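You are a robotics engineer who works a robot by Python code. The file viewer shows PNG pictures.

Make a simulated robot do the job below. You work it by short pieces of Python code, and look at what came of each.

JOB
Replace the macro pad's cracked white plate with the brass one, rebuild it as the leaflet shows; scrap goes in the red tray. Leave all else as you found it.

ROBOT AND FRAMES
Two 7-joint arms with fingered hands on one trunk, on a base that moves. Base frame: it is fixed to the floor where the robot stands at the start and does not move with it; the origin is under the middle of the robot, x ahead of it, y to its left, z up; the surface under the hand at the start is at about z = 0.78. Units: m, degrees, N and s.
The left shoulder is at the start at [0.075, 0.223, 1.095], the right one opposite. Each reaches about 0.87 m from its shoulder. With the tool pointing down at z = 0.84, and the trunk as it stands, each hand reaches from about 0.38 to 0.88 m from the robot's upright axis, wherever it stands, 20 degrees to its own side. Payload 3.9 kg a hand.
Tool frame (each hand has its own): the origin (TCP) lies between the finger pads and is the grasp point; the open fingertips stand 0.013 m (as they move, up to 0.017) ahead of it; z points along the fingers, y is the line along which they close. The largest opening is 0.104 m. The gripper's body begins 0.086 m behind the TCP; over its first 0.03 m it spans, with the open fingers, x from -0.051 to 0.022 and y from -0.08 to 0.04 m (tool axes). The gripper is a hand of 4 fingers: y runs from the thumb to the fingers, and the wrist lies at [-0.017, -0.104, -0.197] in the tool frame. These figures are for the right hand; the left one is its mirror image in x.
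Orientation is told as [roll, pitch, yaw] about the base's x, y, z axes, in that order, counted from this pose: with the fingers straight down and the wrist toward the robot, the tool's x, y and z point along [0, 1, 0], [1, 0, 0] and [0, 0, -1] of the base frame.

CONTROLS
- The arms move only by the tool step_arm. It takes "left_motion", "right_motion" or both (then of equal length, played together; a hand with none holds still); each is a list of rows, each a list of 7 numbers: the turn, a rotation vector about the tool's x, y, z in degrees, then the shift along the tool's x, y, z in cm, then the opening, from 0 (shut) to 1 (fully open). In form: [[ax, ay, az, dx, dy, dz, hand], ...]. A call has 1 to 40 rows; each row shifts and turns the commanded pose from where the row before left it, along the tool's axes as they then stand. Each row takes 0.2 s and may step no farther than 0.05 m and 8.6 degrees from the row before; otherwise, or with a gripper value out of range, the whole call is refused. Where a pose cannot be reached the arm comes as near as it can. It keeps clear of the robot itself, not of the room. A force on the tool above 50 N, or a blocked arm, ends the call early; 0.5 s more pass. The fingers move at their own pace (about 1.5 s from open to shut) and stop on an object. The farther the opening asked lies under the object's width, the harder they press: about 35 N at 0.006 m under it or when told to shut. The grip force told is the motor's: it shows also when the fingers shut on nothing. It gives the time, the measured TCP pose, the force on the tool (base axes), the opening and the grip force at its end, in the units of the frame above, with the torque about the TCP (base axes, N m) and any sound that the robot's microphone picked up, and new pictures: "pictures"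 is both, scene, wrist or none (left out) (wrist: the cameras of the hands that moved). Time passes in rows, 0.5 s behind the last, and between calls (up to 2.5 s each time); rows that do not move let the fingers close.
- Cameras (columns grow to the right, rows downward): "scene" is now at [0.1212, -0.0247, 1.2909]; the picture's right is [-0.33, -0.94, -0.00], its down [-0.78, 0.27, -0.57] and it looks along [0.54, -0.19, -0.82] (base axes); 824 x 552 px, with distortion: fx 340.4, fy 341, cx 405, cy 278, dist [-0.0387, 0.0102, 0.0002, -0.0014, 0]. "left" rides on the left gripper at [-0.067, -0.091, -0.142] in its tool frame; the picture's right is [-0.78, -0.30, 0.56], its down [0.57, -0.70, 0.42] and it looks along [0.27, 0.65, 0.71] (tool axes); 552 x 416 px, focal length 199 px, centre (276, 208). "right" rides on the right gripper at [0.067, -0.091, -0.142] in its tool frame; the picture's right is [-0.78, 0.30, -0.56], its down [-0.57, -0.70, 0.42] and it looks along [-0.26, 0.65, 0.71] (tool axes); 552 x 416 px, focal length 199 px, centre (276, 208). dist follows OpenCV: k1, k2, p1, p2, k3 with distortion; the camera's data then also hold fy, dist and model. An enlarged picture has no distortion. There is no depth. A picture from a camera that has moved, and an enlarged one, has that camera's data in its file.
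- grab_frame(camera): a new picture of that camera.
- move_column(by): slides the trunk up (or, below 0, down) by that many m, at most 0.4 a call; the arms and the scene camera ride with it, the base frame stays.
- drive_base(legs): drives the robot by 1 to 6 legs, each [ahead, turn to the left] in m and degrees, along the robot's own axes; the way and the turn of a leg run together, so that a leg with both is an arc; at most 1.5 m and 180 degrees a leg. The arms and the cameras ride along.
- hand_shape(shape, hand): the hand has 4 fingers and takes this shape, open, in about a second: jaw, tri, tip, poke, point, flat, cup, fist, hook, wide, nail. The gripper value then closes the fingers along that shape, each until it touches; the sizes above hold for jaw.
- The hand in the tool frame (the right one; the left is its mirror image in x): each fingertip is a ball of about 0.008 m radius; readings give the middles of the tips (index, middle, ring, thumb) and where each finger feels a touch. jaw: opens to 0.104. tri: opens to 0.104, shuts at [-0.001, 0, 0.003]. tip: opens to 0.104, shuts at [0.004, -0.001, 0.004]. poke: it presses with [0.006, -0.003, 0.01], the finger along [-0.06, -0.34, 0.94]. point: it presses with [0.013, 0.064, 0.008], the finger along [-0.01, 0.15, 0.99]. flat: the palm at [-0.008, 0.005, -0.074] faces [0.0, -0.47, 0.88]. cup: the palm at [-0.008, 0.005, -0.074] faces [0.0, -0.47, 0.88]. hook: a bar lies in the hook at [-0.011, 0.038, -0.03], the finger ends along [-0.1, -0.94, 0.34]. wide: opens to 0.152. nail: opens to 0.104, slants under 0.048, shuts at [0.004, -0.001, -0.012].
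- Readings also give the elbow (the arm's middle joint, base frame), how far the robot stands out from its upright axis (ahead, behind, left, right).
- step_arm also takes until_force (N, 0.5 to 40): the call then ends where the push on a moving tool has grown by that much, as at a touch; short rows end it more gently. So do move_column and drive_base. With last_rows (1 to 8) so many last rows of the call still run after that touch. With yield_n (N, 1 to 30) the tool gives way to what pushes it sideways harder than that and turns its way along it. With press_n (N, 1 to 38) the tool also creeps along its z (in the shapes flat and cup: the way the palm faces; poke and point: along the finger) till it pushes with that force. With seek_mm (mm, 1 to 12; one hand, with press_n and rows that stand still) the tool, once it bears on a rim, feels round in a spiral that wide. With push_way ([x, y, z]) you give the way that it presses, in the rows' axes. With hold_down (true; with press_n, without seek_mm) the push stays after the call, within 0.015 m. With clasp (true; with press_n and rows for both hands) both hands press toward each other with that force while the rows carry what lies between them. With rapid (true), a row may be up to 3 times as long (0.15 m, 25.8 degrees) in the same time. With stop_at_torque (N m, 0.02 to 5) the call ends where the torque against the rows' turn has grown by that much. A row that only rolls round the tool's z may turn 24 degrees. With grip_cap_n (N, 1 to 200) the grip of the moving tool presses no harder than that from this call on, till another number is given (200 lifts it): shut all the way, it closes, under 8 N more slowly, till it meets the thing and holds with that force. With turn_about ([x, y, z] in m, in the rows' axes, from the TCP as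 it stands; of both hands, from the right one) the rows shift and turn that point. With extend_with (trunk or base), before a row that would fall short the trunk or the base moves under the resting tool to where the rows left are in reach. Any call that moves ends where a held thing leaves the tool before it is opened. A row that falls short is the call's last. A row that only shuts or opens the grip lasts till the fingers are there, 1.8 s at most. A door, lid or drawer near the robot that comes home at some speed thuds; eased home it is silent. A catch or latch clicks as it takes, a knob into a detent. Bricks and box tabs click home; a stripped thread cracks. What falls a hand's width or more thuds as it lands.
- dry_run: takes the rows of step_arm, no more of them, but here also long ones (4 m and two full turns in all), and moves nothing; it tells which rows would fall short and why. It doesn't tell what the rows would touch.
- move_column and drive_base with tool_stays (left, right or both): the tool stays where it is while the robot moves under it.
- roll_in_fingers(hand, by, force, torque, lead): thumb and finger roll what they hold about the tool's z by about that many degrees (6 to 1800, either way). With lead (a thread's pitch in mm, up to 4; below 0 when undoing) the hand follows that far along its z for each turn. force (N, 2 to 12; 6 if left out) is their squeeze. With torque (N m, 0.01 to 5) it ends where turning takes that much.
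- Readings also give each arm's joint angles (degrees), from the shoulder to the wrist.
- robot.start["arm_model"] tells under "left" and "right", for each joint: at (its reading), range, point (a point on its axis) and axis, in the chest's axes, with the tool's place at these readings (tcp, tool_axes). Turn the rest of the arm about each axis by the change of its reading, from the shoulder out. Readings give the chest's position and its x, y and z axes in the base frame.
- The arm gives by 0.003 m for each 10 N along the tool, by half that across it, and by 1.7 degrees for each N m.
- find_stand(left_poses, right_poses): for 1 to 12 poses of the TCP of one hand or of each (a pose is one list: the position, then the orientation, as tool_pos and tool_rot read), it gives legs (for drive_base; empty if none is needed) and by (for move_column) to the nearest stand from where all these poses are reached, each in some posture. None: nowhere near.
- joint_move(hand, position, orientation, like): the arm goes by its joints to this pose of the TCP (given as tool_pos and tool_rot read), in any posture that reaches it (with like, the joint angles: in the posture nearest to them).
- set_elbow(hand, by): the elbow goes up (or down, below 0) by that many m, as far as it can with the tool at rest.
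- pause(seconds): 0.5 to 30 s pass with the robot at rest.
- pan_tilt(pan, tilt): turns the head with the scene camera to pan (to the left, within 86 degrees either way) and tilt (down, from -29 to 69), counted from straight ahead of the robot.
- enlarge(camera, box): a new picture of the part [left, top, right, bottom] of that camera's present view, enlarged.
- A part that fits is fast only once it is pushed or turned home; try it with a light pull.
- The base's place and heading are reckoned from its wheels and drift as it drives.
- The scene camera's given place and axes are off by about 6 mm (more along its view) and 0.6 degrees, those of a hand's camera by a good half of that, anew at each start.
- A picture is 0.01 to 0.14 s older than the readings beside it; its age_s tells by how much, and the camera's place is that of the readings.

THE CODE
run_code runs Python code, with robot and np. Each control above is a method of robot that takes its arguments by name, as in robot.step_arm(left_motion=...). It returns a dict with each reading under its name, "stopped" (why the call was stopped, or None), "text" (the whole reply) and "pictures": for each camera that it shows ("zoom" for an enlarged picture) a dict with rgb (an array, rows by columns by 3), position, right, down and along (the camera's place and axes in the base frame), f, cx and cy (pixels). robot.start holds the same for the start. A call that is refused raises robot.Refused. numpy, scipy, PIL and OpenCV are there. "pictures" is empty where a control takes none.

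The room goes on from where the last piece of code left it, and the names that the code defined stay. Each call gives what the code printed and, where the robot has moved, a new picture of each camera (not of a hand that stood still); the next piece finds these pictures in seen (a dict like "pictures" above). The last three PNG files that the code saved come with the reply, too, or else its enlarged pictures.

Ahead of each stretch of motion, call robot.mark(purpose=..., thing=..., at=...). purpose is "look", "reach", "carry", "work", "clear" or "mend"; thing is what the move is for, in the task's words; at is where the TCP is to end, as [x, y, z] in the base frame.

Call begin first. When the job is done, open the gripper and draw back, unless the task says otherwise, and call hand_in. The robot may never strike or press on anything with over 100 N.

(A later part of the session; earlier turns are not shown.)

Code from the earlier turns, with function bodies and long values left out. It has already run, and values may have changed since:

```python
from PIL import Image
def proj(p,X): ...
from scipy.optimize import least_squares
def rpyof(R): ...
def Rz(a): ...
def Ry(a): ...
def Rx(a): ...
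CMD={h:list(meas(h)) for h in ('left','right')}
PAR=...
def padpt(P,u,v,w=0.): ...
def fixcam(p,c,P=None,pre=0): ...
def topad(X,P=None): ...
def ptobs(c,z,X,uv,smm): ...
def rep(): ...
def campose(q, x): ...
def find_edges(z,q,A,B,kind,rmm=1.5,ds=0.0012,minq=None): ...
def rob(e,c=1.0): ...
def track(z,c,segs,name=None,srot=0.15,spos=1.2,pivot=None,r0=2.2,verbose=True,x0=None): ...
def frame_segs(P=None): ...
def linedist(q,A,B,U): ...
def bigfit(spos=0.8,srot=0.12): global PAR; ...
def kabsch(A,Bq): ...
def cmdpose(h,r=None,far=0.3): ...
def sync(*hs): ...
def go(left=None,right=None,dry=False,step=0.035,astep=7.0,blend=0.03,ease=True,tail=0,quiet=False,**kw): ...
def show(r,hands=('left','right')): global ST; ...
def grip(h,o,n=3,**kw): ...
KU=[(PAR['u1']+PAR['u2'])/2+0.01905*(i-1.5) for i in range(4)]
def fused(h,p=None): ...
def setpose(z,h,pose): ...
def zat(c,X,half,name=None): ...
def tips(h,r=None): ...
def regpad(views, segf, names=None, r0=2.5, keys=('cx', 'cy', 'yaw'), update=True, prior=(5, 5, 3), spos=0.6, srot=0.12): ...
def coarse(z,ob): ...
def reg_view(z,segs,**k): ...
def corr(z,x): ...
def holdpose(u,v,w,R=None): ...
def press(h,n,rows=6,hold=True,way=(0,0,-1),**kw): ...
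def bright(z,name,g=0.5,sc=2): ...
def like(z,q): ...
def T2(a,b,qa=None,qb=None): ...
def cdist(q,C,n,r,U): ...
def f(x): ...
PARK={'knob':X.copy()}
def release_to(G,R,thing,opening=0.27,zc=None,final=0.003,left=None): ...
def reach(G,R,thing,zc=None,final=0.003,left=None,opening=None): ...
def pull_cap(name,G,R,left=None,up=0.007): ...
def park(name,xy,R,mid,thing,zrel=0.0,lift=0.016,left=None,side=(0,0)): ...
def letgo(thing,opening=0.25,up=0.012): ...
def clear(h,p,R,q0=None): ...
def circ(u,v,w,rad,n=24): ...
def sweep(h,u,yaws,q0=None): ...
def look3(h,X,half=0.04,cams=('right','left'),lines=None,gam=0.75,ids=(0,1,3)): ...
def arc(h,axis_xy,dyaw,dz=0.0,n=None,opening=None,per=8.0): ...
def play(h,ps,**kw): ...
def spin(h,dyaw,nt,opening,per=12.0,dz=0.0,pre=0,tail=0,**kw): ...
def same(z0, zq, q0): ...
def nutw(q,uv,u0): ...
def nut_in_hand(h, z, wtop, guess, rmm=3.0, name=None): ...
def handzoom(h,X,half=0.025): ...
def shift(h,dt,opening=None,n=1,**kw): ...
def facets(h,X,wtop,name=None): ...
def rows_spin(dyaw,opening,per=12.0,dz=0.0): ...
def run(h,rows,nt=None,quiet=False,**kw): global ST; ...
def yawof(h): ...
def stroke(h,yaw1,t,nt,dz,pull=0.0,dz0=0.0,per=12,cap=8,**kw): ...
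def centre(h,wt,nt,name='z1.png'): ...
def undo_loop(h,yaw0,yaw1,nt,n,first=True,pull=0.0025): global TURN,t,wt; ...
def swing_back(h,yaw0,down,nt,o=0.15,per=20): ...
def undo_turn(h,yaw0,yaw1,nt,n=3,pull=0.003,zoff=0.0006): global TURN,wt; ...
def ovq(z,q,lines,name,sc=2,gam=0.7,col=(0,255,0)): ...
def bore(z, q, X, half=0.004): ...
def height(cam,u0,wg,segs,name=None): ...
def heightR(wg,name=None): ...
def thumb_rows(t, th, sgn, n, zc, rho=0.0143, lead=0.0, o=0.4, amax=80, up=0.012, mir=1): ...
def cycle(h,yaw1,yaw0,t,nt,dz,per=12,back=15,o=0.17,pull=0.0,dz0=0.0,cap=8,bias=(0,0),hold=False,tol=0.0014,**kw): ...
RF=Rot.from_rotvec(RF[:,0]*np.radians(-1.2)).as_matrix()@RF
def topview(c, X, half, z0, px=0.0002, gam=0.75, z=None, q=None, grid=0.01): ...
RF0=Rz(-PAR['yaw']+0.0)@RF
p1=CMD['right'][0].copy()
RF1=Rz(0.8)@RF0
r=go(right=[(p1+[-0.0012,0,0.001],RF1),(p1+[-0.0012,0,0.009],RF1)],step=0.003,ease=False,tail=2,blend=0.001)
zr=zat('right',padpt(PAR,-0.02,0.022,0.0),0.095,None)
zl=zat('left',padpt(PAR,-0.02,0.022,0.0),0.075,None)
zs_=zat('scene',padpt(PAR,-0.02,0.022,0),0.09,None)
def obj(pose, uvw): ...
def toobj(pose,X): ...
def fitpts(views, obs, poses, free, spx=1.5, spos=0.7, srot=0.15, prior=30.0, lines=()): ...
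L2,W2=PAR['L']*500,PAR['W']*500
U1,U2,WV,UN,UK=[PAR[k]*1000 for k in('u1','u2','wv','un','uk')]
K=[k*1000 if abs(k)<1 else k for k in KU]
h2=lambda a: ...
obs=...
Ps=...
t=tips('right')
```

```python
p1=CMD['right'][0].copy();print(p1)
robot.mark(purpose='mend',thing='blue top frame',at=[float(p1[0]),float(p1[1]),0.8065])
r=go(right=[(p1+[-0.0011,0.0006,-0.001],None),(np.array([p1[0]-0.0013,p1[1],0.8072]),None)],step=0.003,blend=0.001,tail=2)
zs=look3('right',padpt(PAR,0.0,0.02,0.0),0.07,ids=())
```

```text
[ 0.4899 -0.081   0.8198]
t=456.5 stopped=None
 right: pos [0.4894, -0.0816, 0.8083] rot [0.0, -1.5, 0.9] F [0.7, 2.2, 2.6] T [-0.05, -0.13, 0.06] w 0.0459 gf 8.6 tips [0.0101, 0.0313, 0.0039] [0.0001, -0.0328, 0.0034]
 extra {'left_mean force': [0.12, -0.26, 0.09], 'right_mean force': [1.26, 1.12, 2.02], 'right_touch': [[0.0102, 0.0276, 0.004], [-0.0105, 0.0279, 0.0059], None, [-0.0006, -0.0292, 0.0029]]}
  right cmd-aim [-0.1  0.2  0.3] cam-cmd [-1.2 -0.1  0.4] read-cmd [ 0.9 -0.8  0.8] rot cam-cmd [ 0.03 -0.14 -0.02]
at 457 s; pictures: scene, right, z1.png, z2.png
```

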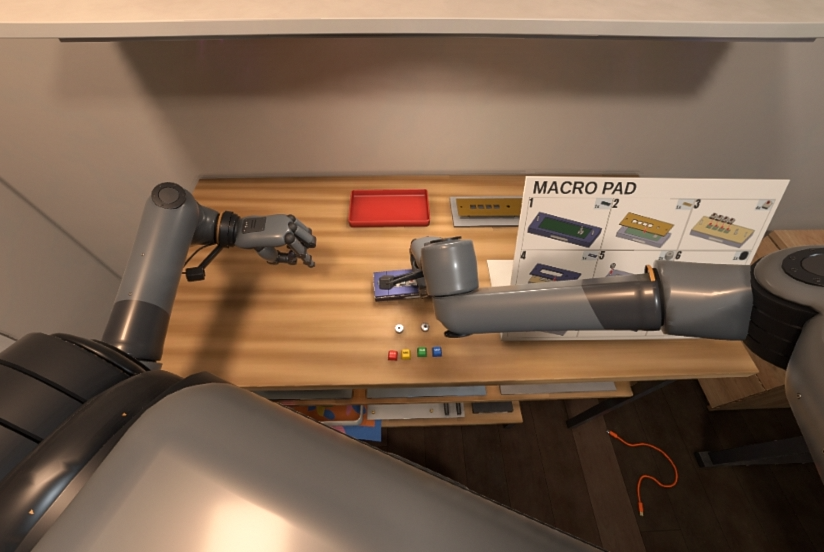

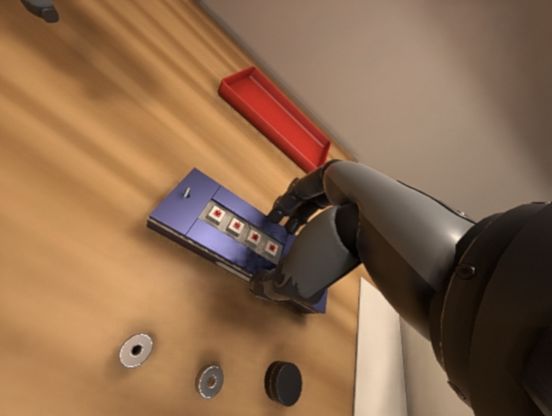

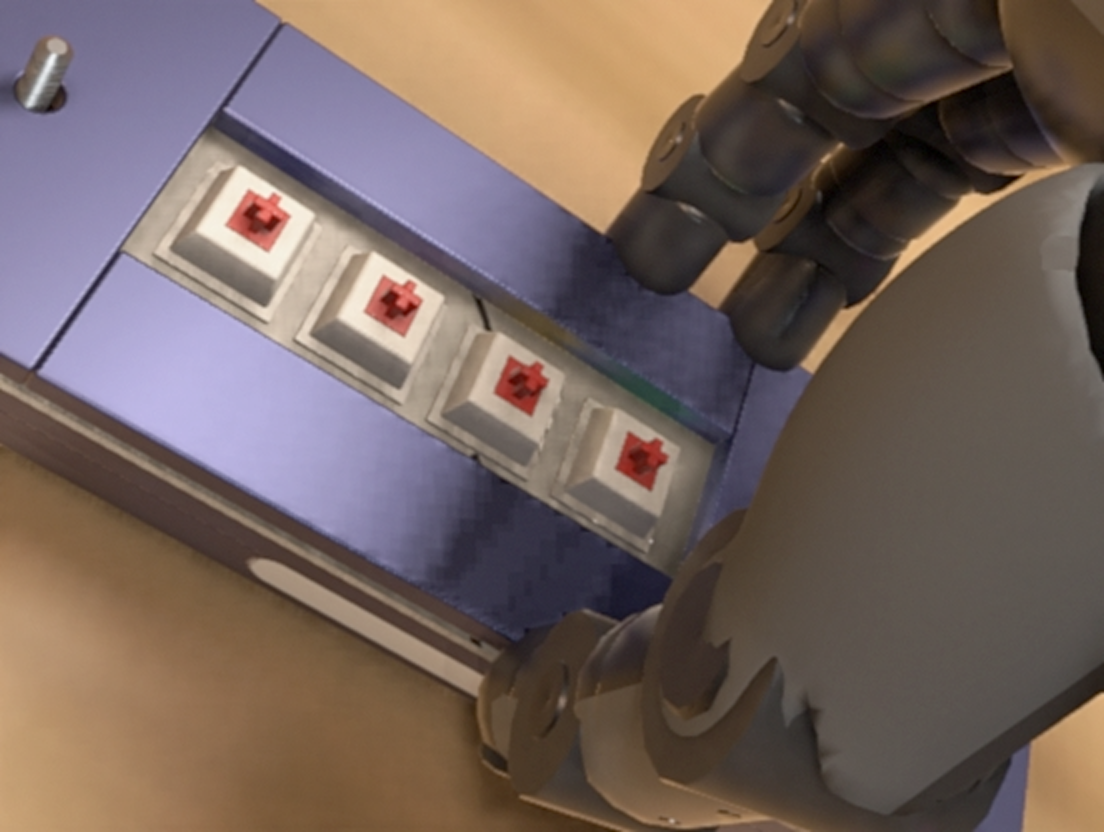

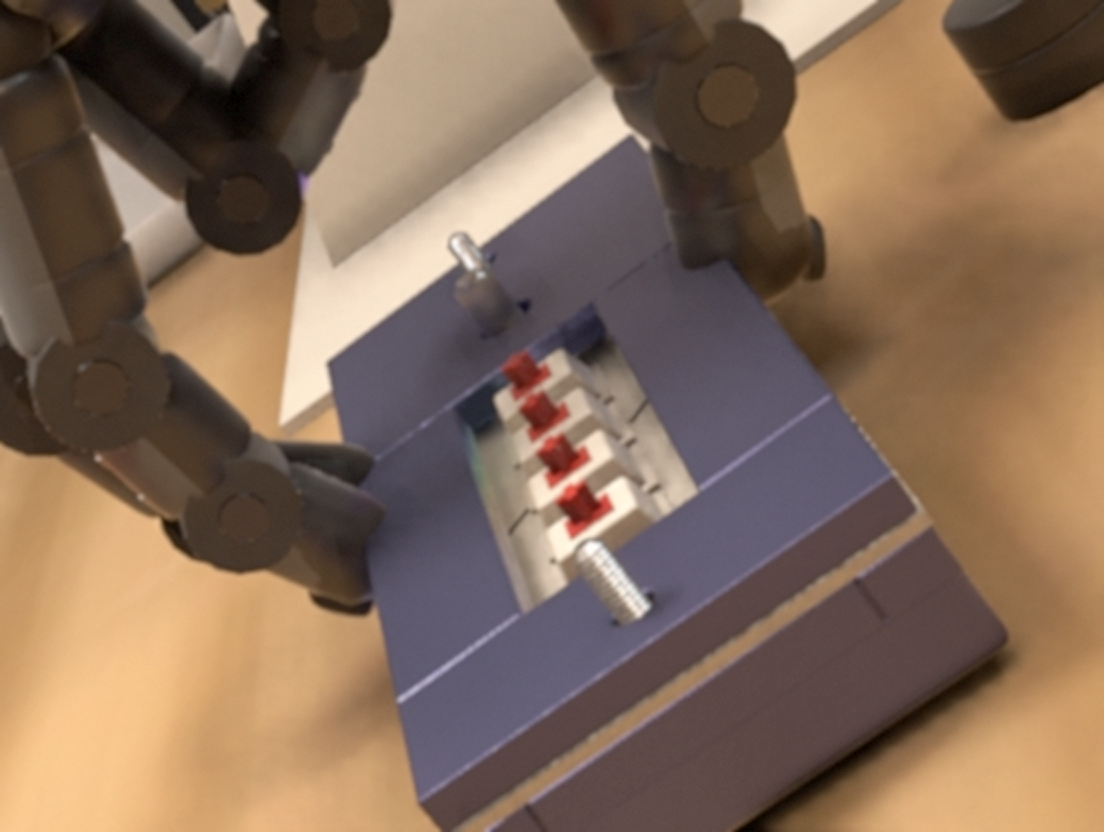

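```python
PAR.update(cx=0.4878,cy=-0.0686,yaw=1.0)
RF=Rz(1.0-rpyof(RF)[2])@RF
G=padpt(PAR,0.0036,0,0)-RF@np.array([0,-0.0008,0.0]);G[2]=0.8035
r=grip('right',0.62,1)
r=go(right=[(G,RF,0.62)],step=0.006)
r=run('right',[[0,0,0,0,0,0,0.0]]*3,grip_cap_n=8);print(r['right_fingertips'])
t=tips('right');print(topad(t[0]),topad(t[1]),topad(t[3]))
p1=CMD['right'][0].copy()
robot.mark(purpose='carry',thing='blue top frame',at=[0.365,-0.056,0.797])
r=go(right=[(p1+[0,0,0.005],RF)],step=0.002,ease=False,tail=3);print(r['right_fingertips'])
zs=look3('right',padpt(PAR,-0.01,0.0,0.0),0.07,ids=())
```

```text
t=457.9 stopped=None
 right: pos [0.488, -0.0811, 0.8067] rot [0.0, -1.4, 0.6] F [0.0, -0.4, 0.3] T [-0.01, 0.0, -0.01] w 0.0661 gf 0.2 tips [0.0096, 0.0397, 0.0039] [0.0, -0.0418, 0.0031]
 extra {'left_mean force': [0.17, -0.18, 0.05], 'right_mean force': [0.57, 0.23, 0.48]}
t=459.1 stopped=None
 right: pos [0.4876, -0.072, 0.8026] rot [0.0, -1.4, 0.6] F [0.0, 0.8, 0.3] T [-0.02, 0.03, 0.02] w 0.0662 gf 0.0 tips [0.0096, 0.0397, 0.0039] [0.0, -0.0418, 0.0031]
  right cmd-aim [-0.2  0.1  0. ] cam-cmd [-1.   0.3  0.1] read-cmd [-0.8  0.1 -0.9] rot cam-cmd [ 0.1  -0.11 -0.32]
t=460.9 stopped=None
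 right: pos [0.4891, -0.0729, 0.8022] rot [0.0, -1.5, 0.6] F [1.5, 0.7, 0.1] T [0.02, -0.01, -0.01] w 0.0524 gf 8.4 tips [0.0093, 0.0328, 0.0043] [-0.0007, -0.0375, 0.0032]
 extra {'left_mean force': [-0.17, 0.18, 0.09], 'right_mean force': [0.96, -0.03, 0.25], 'right_touch': [[0.0109, 0.0267, 0.0046], [-0.0106, 0.0287, 0.0041], None, [0.0007, -0.0296, 0.0031]]}
[[0.0093, 0.0328, 0.0043], [-0.0109, 0.0345, 0.004], [-0.0302, -0.007, -0.0621], [-0.0007, -0.0375, 0.0032]]
[-5.1681 33.8393 -4.4002] [15.0411 35.4194 -4.0686] [  4.4416 -36.521   -5.0226]
t=462.2 stopped=None
 right: pos [0.4886, -0.0721, 0.8086] rot [0.0, -1.4, 0.6] F [-0.1, -0.3, -0.7] T [0.0, -0.01, 0.05] w 0.051 gf 8.5 tips [0.0103, 0.032, 0.0041] [0.0, -0.0365, 0.003]
 extra {'left_mean force': [0.19, 0.07, 0.38], 'right_mean force': [0.94, -0.12, -1.32], 'right_touch': [[0.01, 0.0268, 0.0031], [-0.0101, 0.0274, 0.0048], None, [-0.0001, -0.0315, 0.0015]]}
  right cmd-aim [-0.  -0.5 -0. ] cam-cmd [ 0.  -0.6 -0. ] read-cmd [0.4 0.4 0.1] rot cam-cmd [ 0.   -0.17 -0.25]
[[0.0103, 0.032, 0.0041], [-0.0109, 0.0345, 0.004], [-0.0299, -0.0049, -0.0642], [0.0, -0.0365, 0.003]]
at 462 s; pictures: scene, right, z1.png, z2.png
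```

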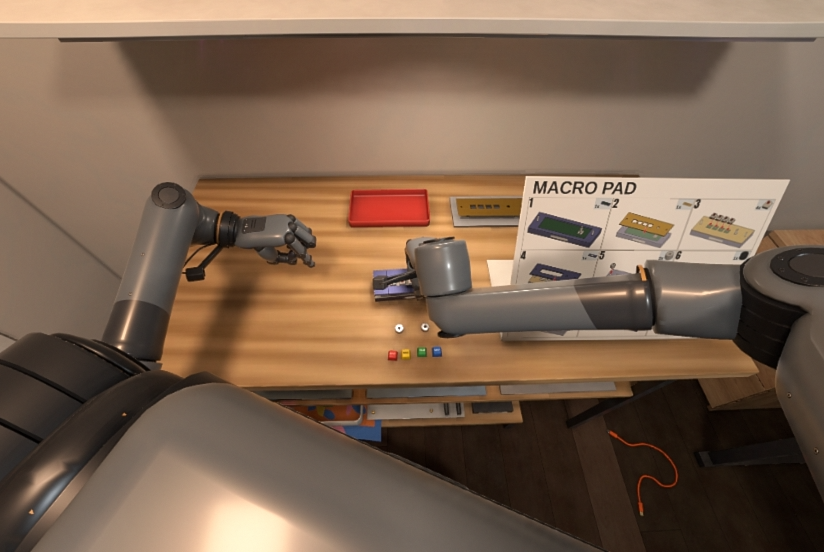

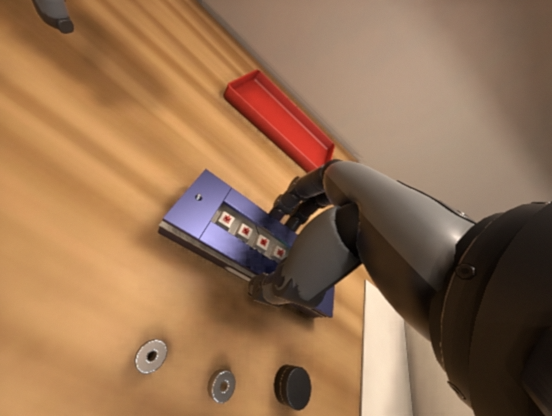

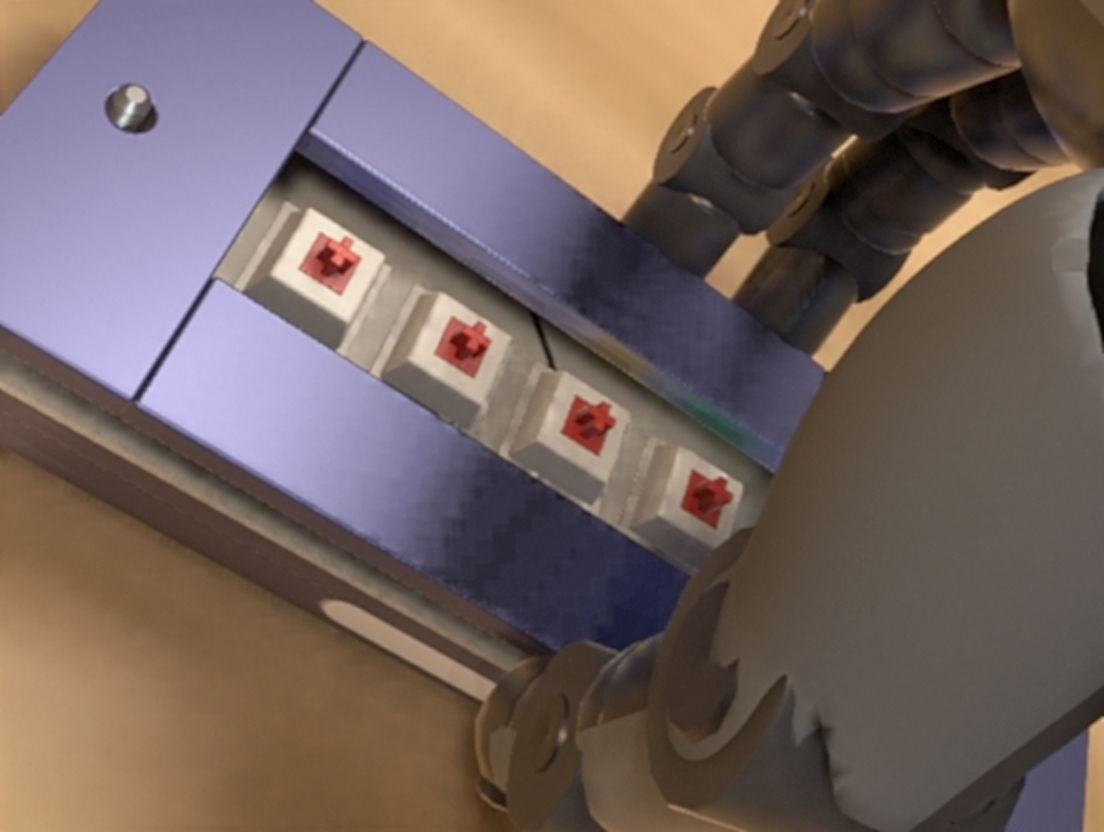

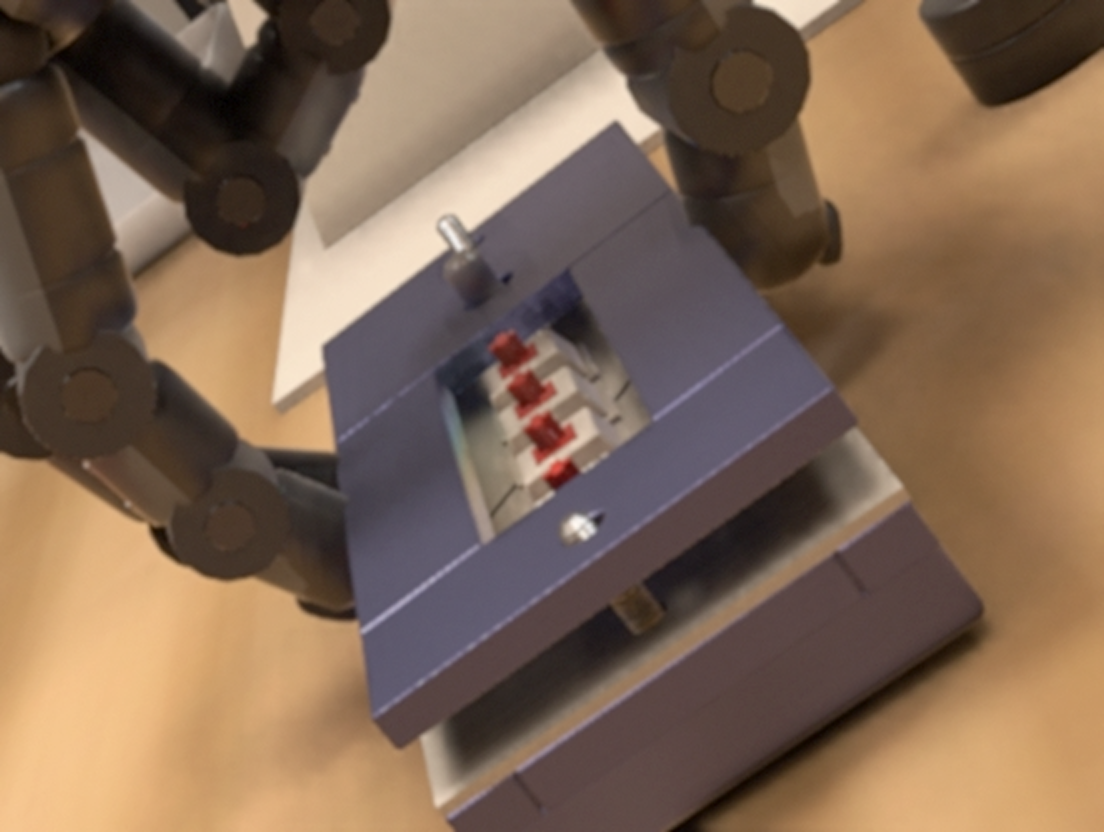

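```python
p1=CMD['right'][0].copy();RF2=Rx(-1.0)@Rz(0.4)@RF
r=go(right=[(p1+[0.0005,0,0.001],RF2),(p1+[0.0005,0,0.008],RF2)],step=0.003,ease=False,blend=0.001,tail=2);print(r['right_fingertips'])
zs=look3('right',padpt(PAR,-0.01,0.0,0.008),0.07,ids=())
```

```text
t=463.4 stopped=None
 right: pos [0.4893, -0.072, 0.8161] rot [-0.8, -1.3, 1.3] F [0.2, 0.6, -0.4] T [0.01, 0.05, 0.0] w 0.051 gf 8.3 tips [0.0103, 0.032, 0.0041] [0.0, -0.0365, 0.003]
 extra {'left_mean force': [0.1, 0.23, 0.07], 'right_mean force': [-0.03, -0.15, -1.02], 'right_touch': [[0.0099, 0.0265, 0.0025], [-0.0112, 0.0268, 0.0036], None, [0.0, -0.0313, 0.0024]]}
  right cmd-aim [ 0.   0.1 -0. ] cam-cmd [-0.   1.9 -0.6] read-cmd [ 0.5  0.5 -0.4] rot cam-cmd [ 0.02  0.02 -0.17]
[[0.0103, 0.032, 0.0041], [-0.0109, 0.0345, 0.004], [-0.0299, -0.0049, -0.0642], [0.0, -0.0365, 0.003]]
at 463 s; pictures: scene, right, z1.png, z2.png
```

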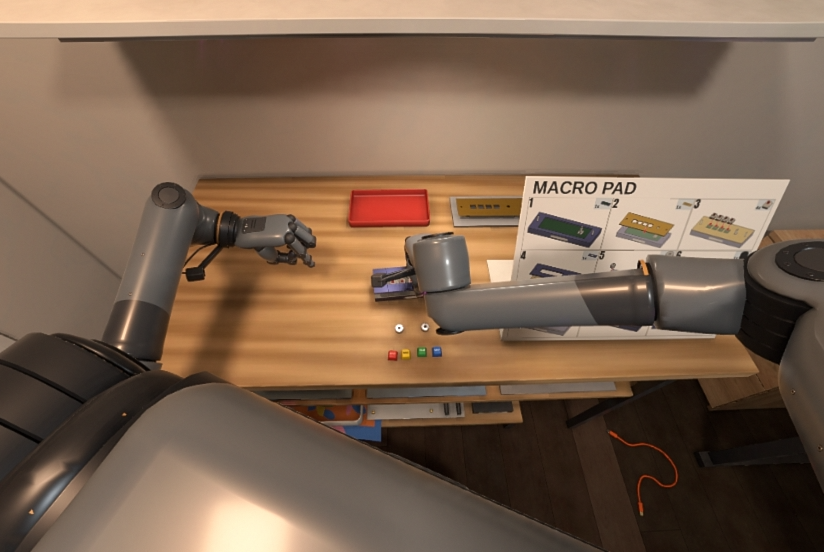

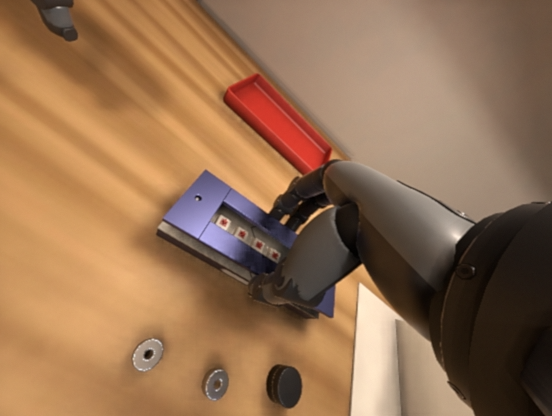

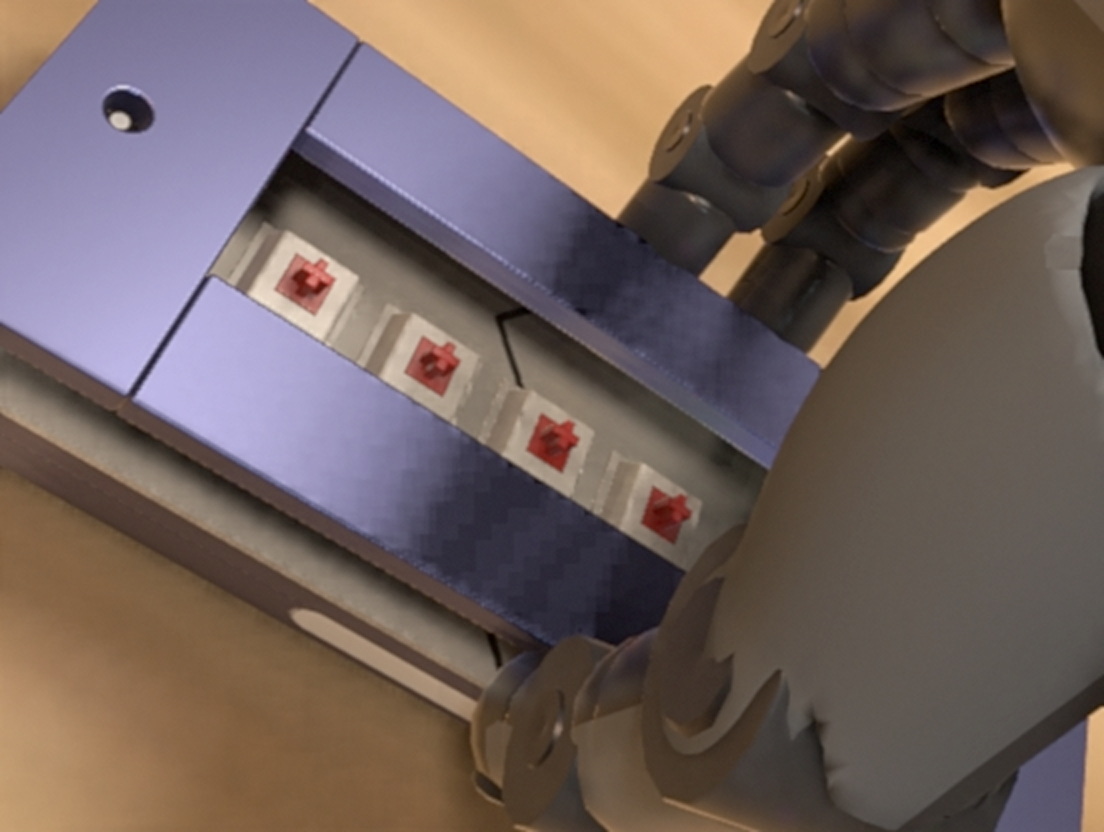

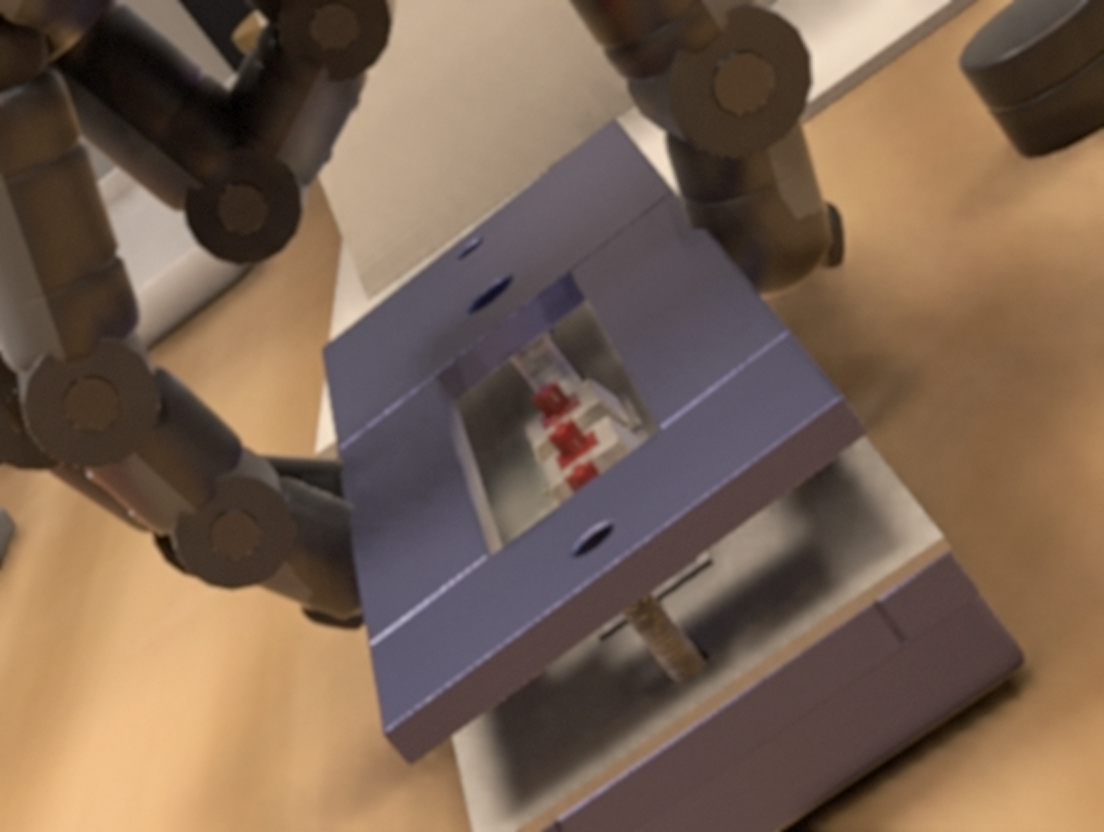

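```python
zr=zat('right',padpt(PAR,-0.02,0.0,0.01),0.095,None);zl=zs[1]
ovq(zr,fixcam(zr,'right'),[],'z1.png')
```

```text
at 463 s; pictures: z1.png
```

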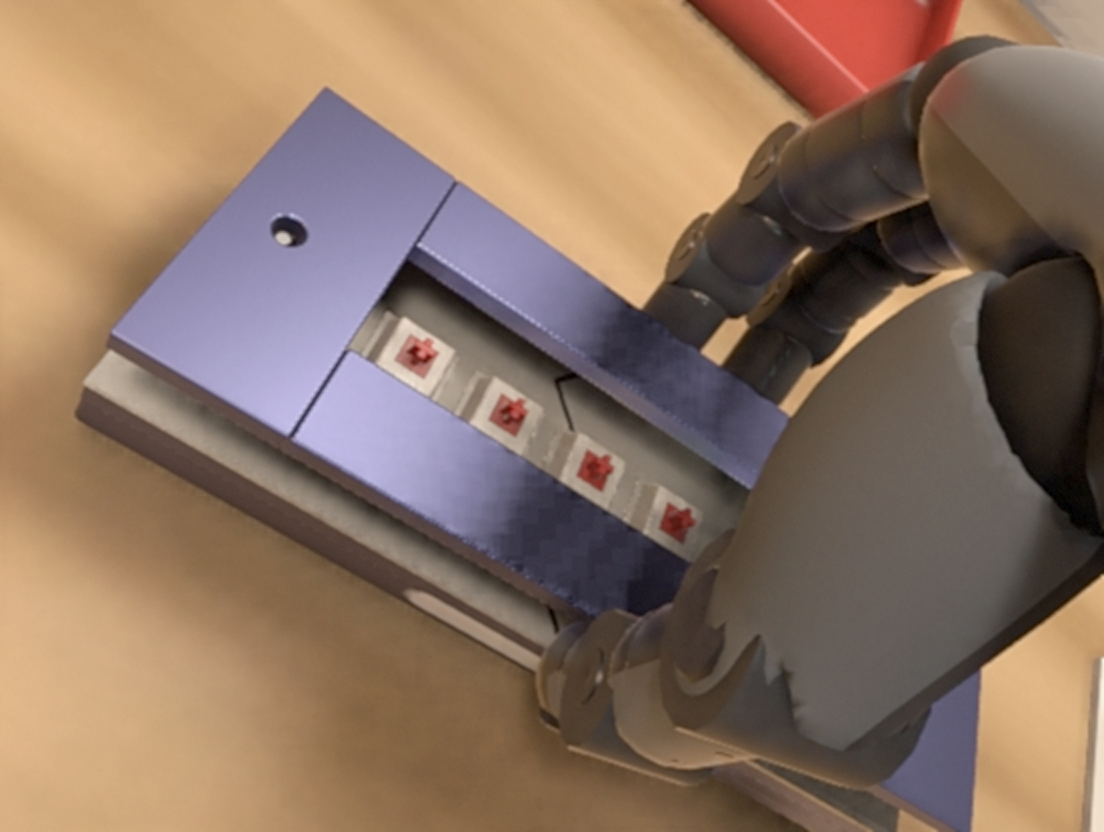

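```python
obs=[(0,'fr',(-L2,W2,0),h2((327,87))),(0,'fr',(-L2,-W2,0),h2((110,333))),(0,'fr',(U1,W2,0),h2((455,182))),(0,'fr',(U1,-W2,0),h2((292,435))),(0,'fr',(U1,WV,0),h2((416,243))),(0,'fr',(U1,-WV,0),h2((347,349))),(0,'fr',(-UN,0,0),h2((289,231))),
 (1,'fr',(-L2,W2,0),h2((385,733))),(1,'fr',(-L2,-W2,0),h2((844,397))),(1,'fr',(L2,W2,0),h2((323,350))),(1,'fr',(L2,-W2,0),h2((615,120))),(1,'fr',(U1,W2,0),h2((370,644))),(1,'fr',(U1,-W2,0),h2((788,333))),(1,'fr',(U2,W2,0),h2((340,446))),(1,'fr',(UN,0,0),h2((470,248))),(1,'fr',(UK,0,0),h2((491,294))),(1,'fr',(-UN,0,0),h2((593,539)))]
Ps,qs=fitpts([zr,zl],obs,dict(fr=[0.488,-0.069,PAR['zt']+0.013,1,0,0]),dict(fr=range(6)))
t=tips('right');print(toobj(Ps['fr'],t[[0,1,3]]).round(1))
def Rpose(p): return Rz(p[3])@Rx(p[4])@Ry(p[5])
def move_obj(h,cur,want):
    # commanded hand pose that takes a held part from pose cur to pose want
    p,R=CMD[h];D=Rpose(want)@Rpose(cur).T
    return np.array(want[:3])+D@(p-np.array(cur[:3])),D@R
FRH=Ps['fr'].copy()
want=np.array([0.3645,-0.0505,0.7906+0.0053,-3,0,-3.3])
Gp,Rp=move_obj('right',FRH,want);print(Gp,rpyof(Rp))
p1=CMD['right'][0].copy()
wr=[(p1+[0,0,0.021],None),(np.array([Gp[0]+0.004,Gp[1]-0.001,0.836]),Rp),(Gp+[0,0,0.0075],Rp)]
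d=go(right=wr,dry=True,step=0.016,blend=0.012)
if 'every row' in d['text'] and abs(FRH[4])<4:
    r=go(right=wr,step=0.016,blend=0.012)
    X=CMD['right'][0]+[0.0,0.02,-0.01]
    zs=look3('right',X,0.08,ids=())
```

```text
fr [488.45 -69.41 816.87   2.2   -0.03   0.77] sd [0.57, 0.66, 0.65, 0.17, 0.19, 0.32]
 rms px 0.75 bad [] lines []
 cams [[-0.19, -0.15, 0.25, 0.01, -0.02, 0.02], [0.19, 0.15, -0.25, -0.01, 0.02, -0.02]]
[[ -7.2  32.7  -3.8]
 [ 14.   34.9  -3.3]
 [  2.  -35.9  -4.9]]
[ 0.3646 -0.0536  0.7955] [-0.9063 -5.2154 -3.8014]
13 every row is in reach
t=466.3 stopped=None
 right: pos [0.3668, -0.0527, 0.8028] rot [-0.6, -5.0, -3.8] F [0.5, 0.2, -1.9] T [-0.01, 0.02, -0.01] w 0.0514 gf 8.1 tips [0.0103, 0.032, 0.0041] [0.0, -0.0365, 0.003]
 extra {'right_touch': [[0.0101, 0.0269, 0.0048], [-0.0114, 0.0271, 0.0041], None, [0.0004, -0.031, 0.0015]]}
  right cmd-aim [ 0.   0.2 -0.2] cam-cmd [-0.5  1.2  0.4] read-cmd [ 2.2  0.7 -0.1] rot cam-cmd [ 0.12  0.27 -0.01]
at 466 s; pictures: scene, right, z1.png, z2.png
```

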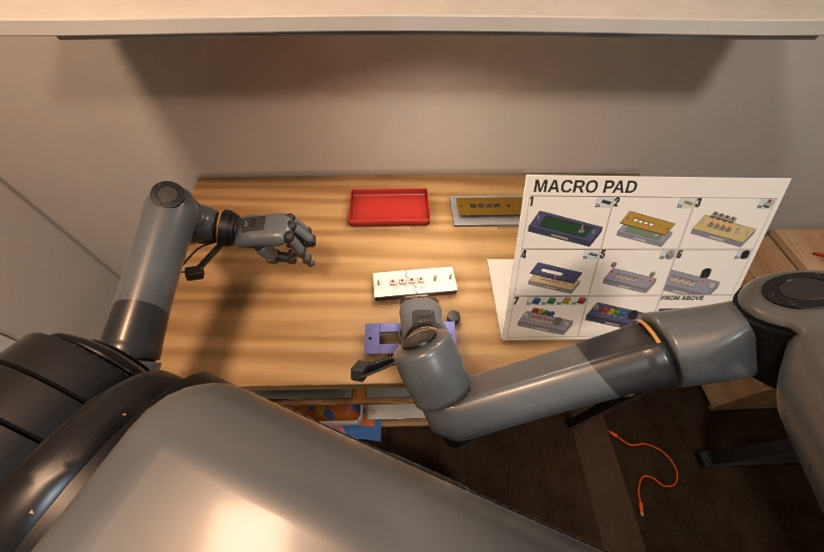

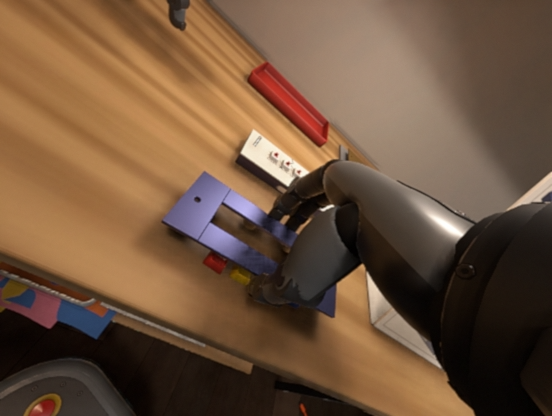

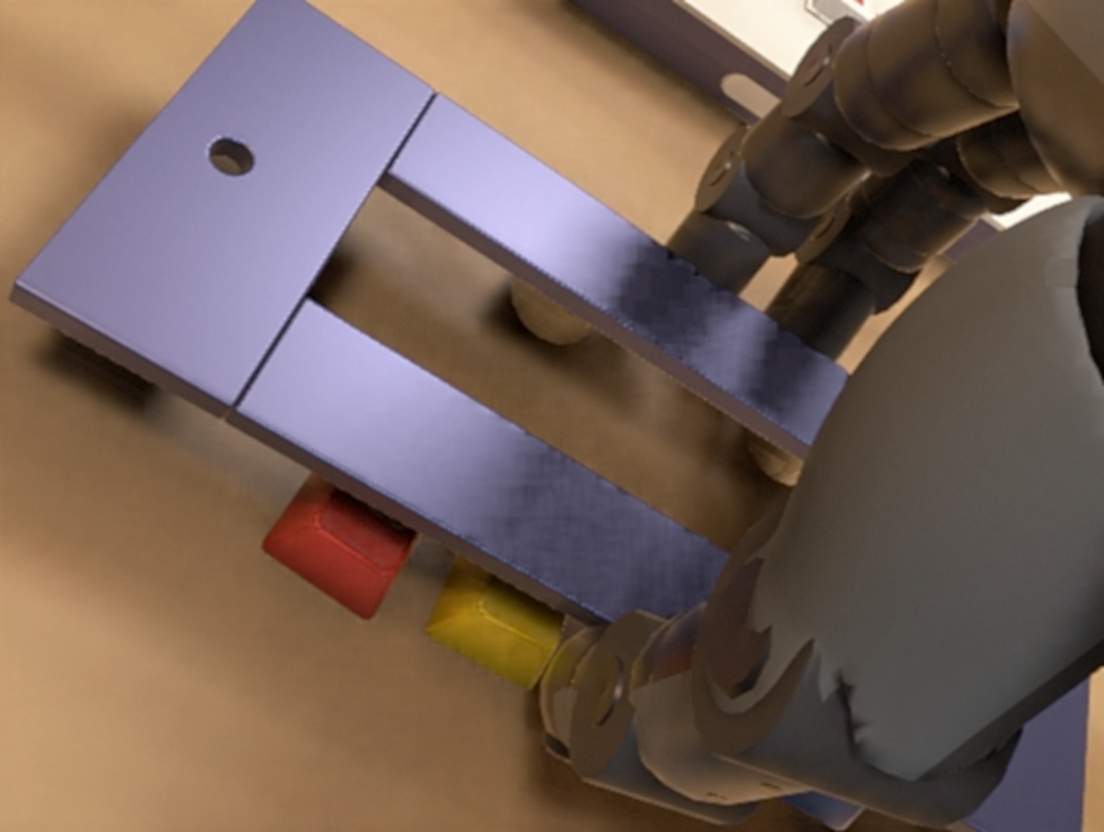

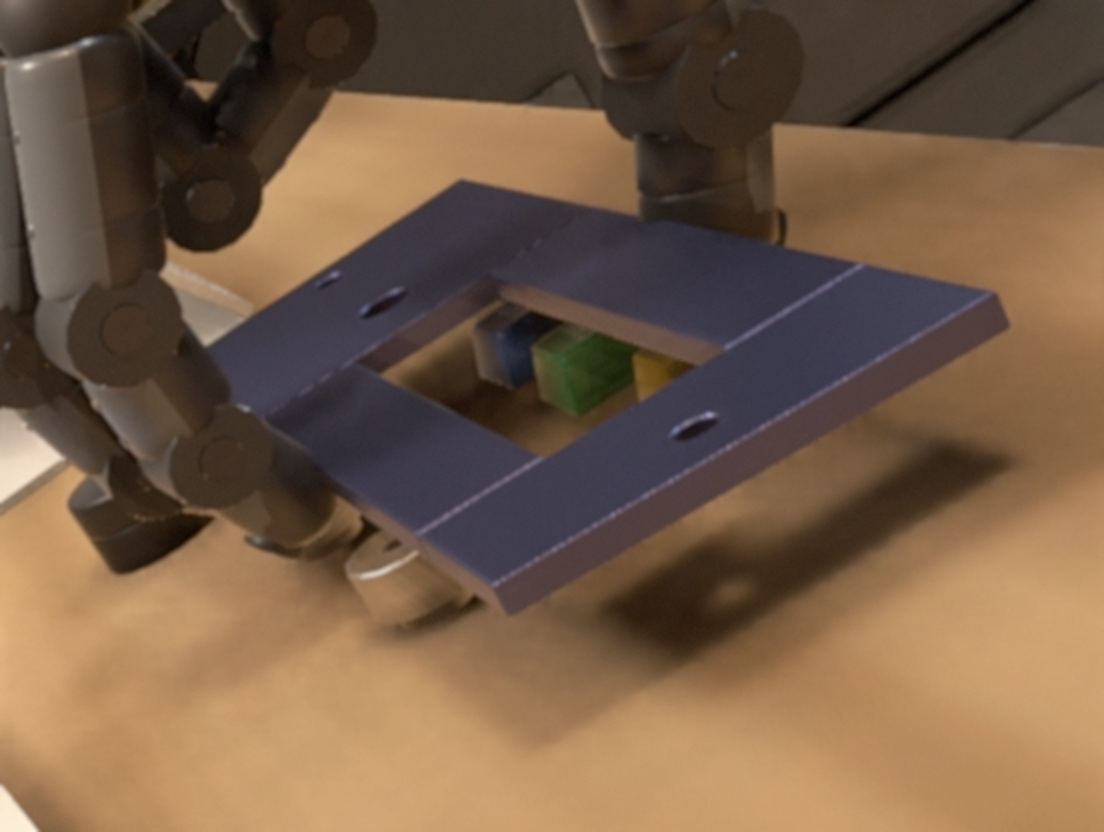

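```python
r=go(right=[(Gp+[-0.0008,-0.0004,0.0003],Rp)],step=0.003,tail=3)
X=CMD['right'][0]+[0.0,0.02,-0.005]
zs=look3('right',X,0.08,ids=())
```

```text
t=467.8 stopped=None
 right: pos [0.3635, -0.0537, 0.7958] rot [-0.8, -5.0, -3.8] F [0.1, 0.3, 0.2] T [0.01, 0.01, 0.04] w 0.0509 gf 8.1 tips [0.0103, 0.032, 0.0041] [0.0, -0.0365, 0.003]
 extra {'left_mean force': [-0.51, 0.38, 0.02], 'right_mean force': [0.49, -0.21, 0.61], 'right_touch': [[0.0096, 0.0275, 0.0046], [-0.012, 0.0275, 0.0049], None, [-0.0001, -0.0321, 0.0037]]}
  right cmd-aim [-0.2 -0.1  0.1] cam-cmd [0.2 0.4 0.1] read-cmd [-0.1  0.4 -0.1] rot cam-cmd [0.24 0.32 0.11]
at 468 s; pictures: scene, right, z1.png, z2.png
```

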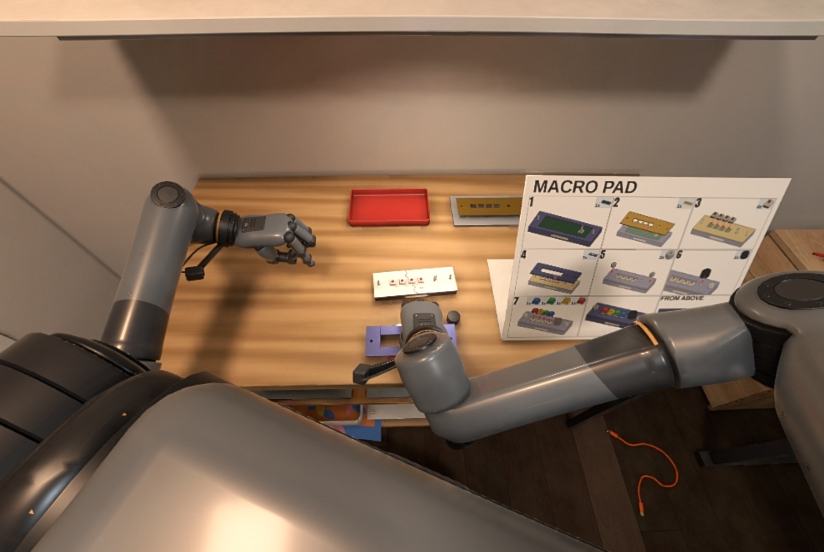

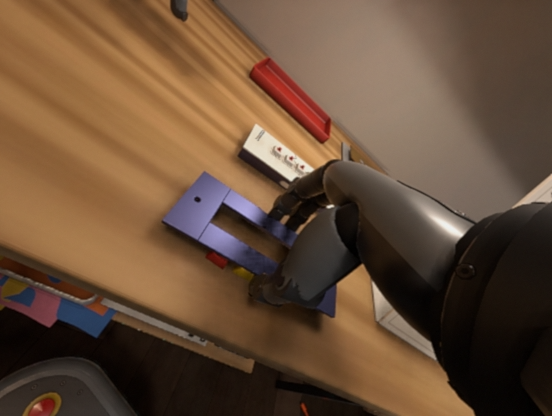

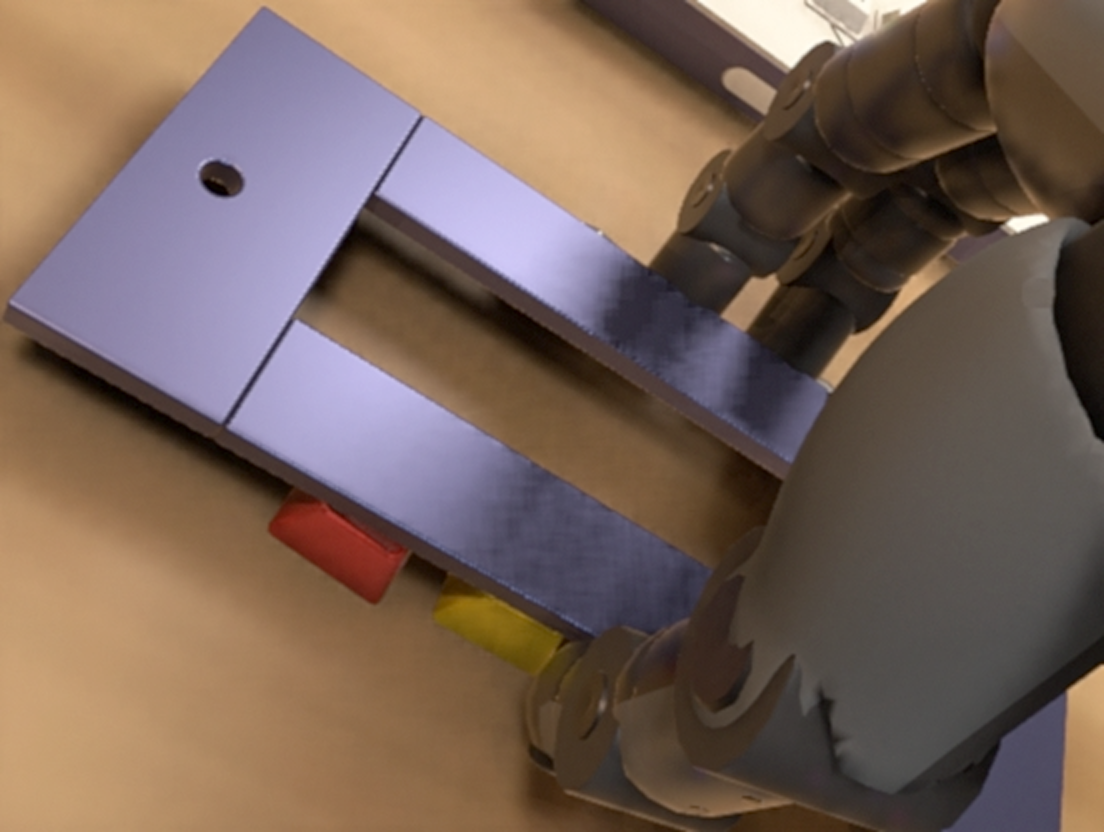

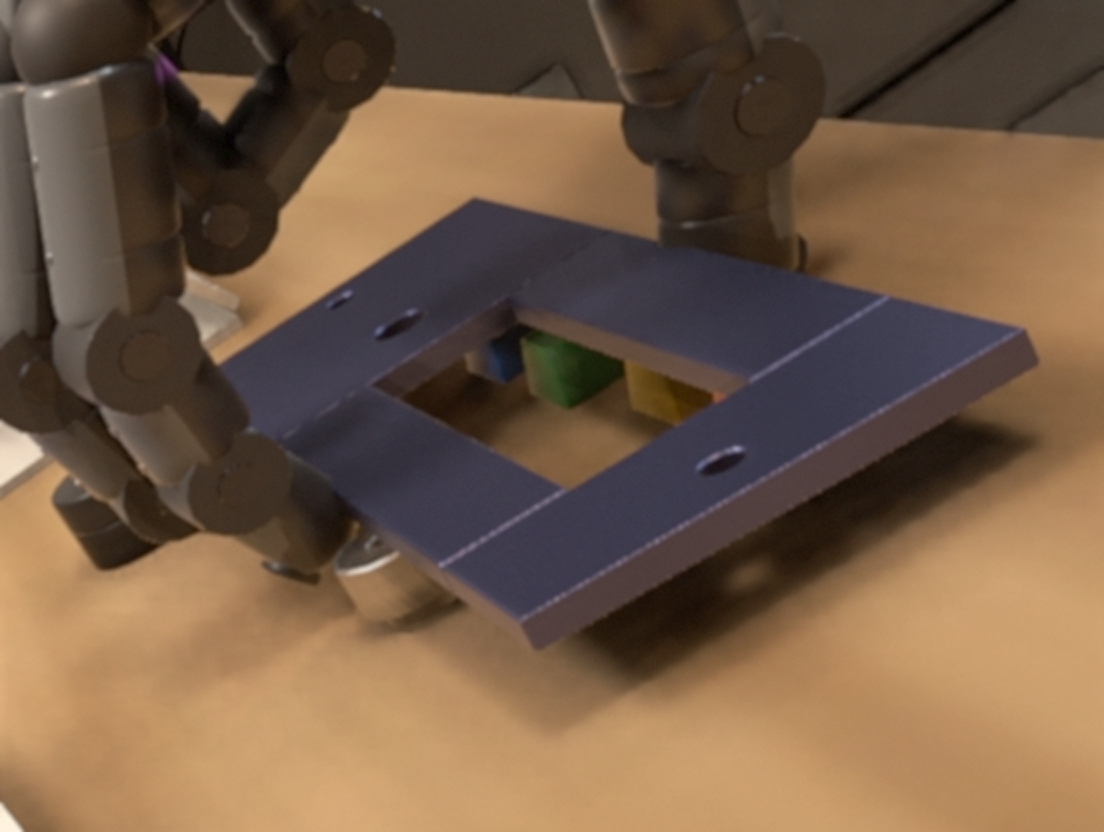

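```python
import inspect
p=robot.grab_frame(camera='scene')['pictures']['scene'];Image.fromarray(p['rgb']).resize((1236,828)).save('s.png')
z=zat('scene',np.array([0.44,-0.06,0.79]),0.17,'z1.png')
z=zat('left',np.array([0.45,-0.06,0.79]),0.15,'z2.png')
for k,v in PARK.items(): print(k,v)
```

```text
knob [ 0.4056 -0.1361  0.7965]
blue {'cmd': [array([ 0.3433, -0.1044,  0.7758]), array([[ 0.2903,  0.9569, -0.0007],
       [ 0.9569, -0.2903,  0.0006],
       [ 0.0003, -0.0008, -1.    ]])], 'xy': array([ 0.343, -0.1  ])}
green {'cmd': [array([ 0.3434, -0.0757,  0.7762]), array([[ 0.2902,  0.957 , -0.0014],
       [ 0.957 , -0.2902,  0.0006],
       [ 0.0002, -0.0015, -1.    ]])], 'xy': array([ 0.343, -0.071])}
yellow {'cmd': [array([ 0.3433, -0.0467,  0.7761]), array([[ 0.3566,  0.9343,  0.0004],
       [ 0.9343, -0.3566,  0.0005],
       [ 0.0006,  0.0002, -1.    ]])], 'xy': array([ 0.343, -0.042])}
red {'cmd': [array([ 0.3433, -0.0177,  0.7764]), array([[ 0.3562,  0.9344,  0.0007],
       [ 0.9344, -0.3562, -0.0009],
       [-0.0006,  0.0009, -1.    ]])], 'xy': array([ 0.343, -0.013])}
nutL {'cmd': [array([ 0.392 , -0.0285,  0.7927]), array([[ 0.1746,  0.9846,  0.0004],
       [ 0.9846, -0.1746,  0.0012],
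       [ 0.0012,  0.0002, -1.    ]])], 'xy': array([ 0.392 , -0.0308])}
nutR {'cmd': [array([ 0.3893, -0.0781,  0.793 ]), array([[ 0.1731,  0.9849, -0.0002],
       [ 0.9849, -0.1731, -0.0016],
       [-0.0016,  0.0001, -1.    ]])], 'xy': array([ 0.391, -0.08 ])}
at 468 s; pictures: s.png, z1.png, z2.png
```

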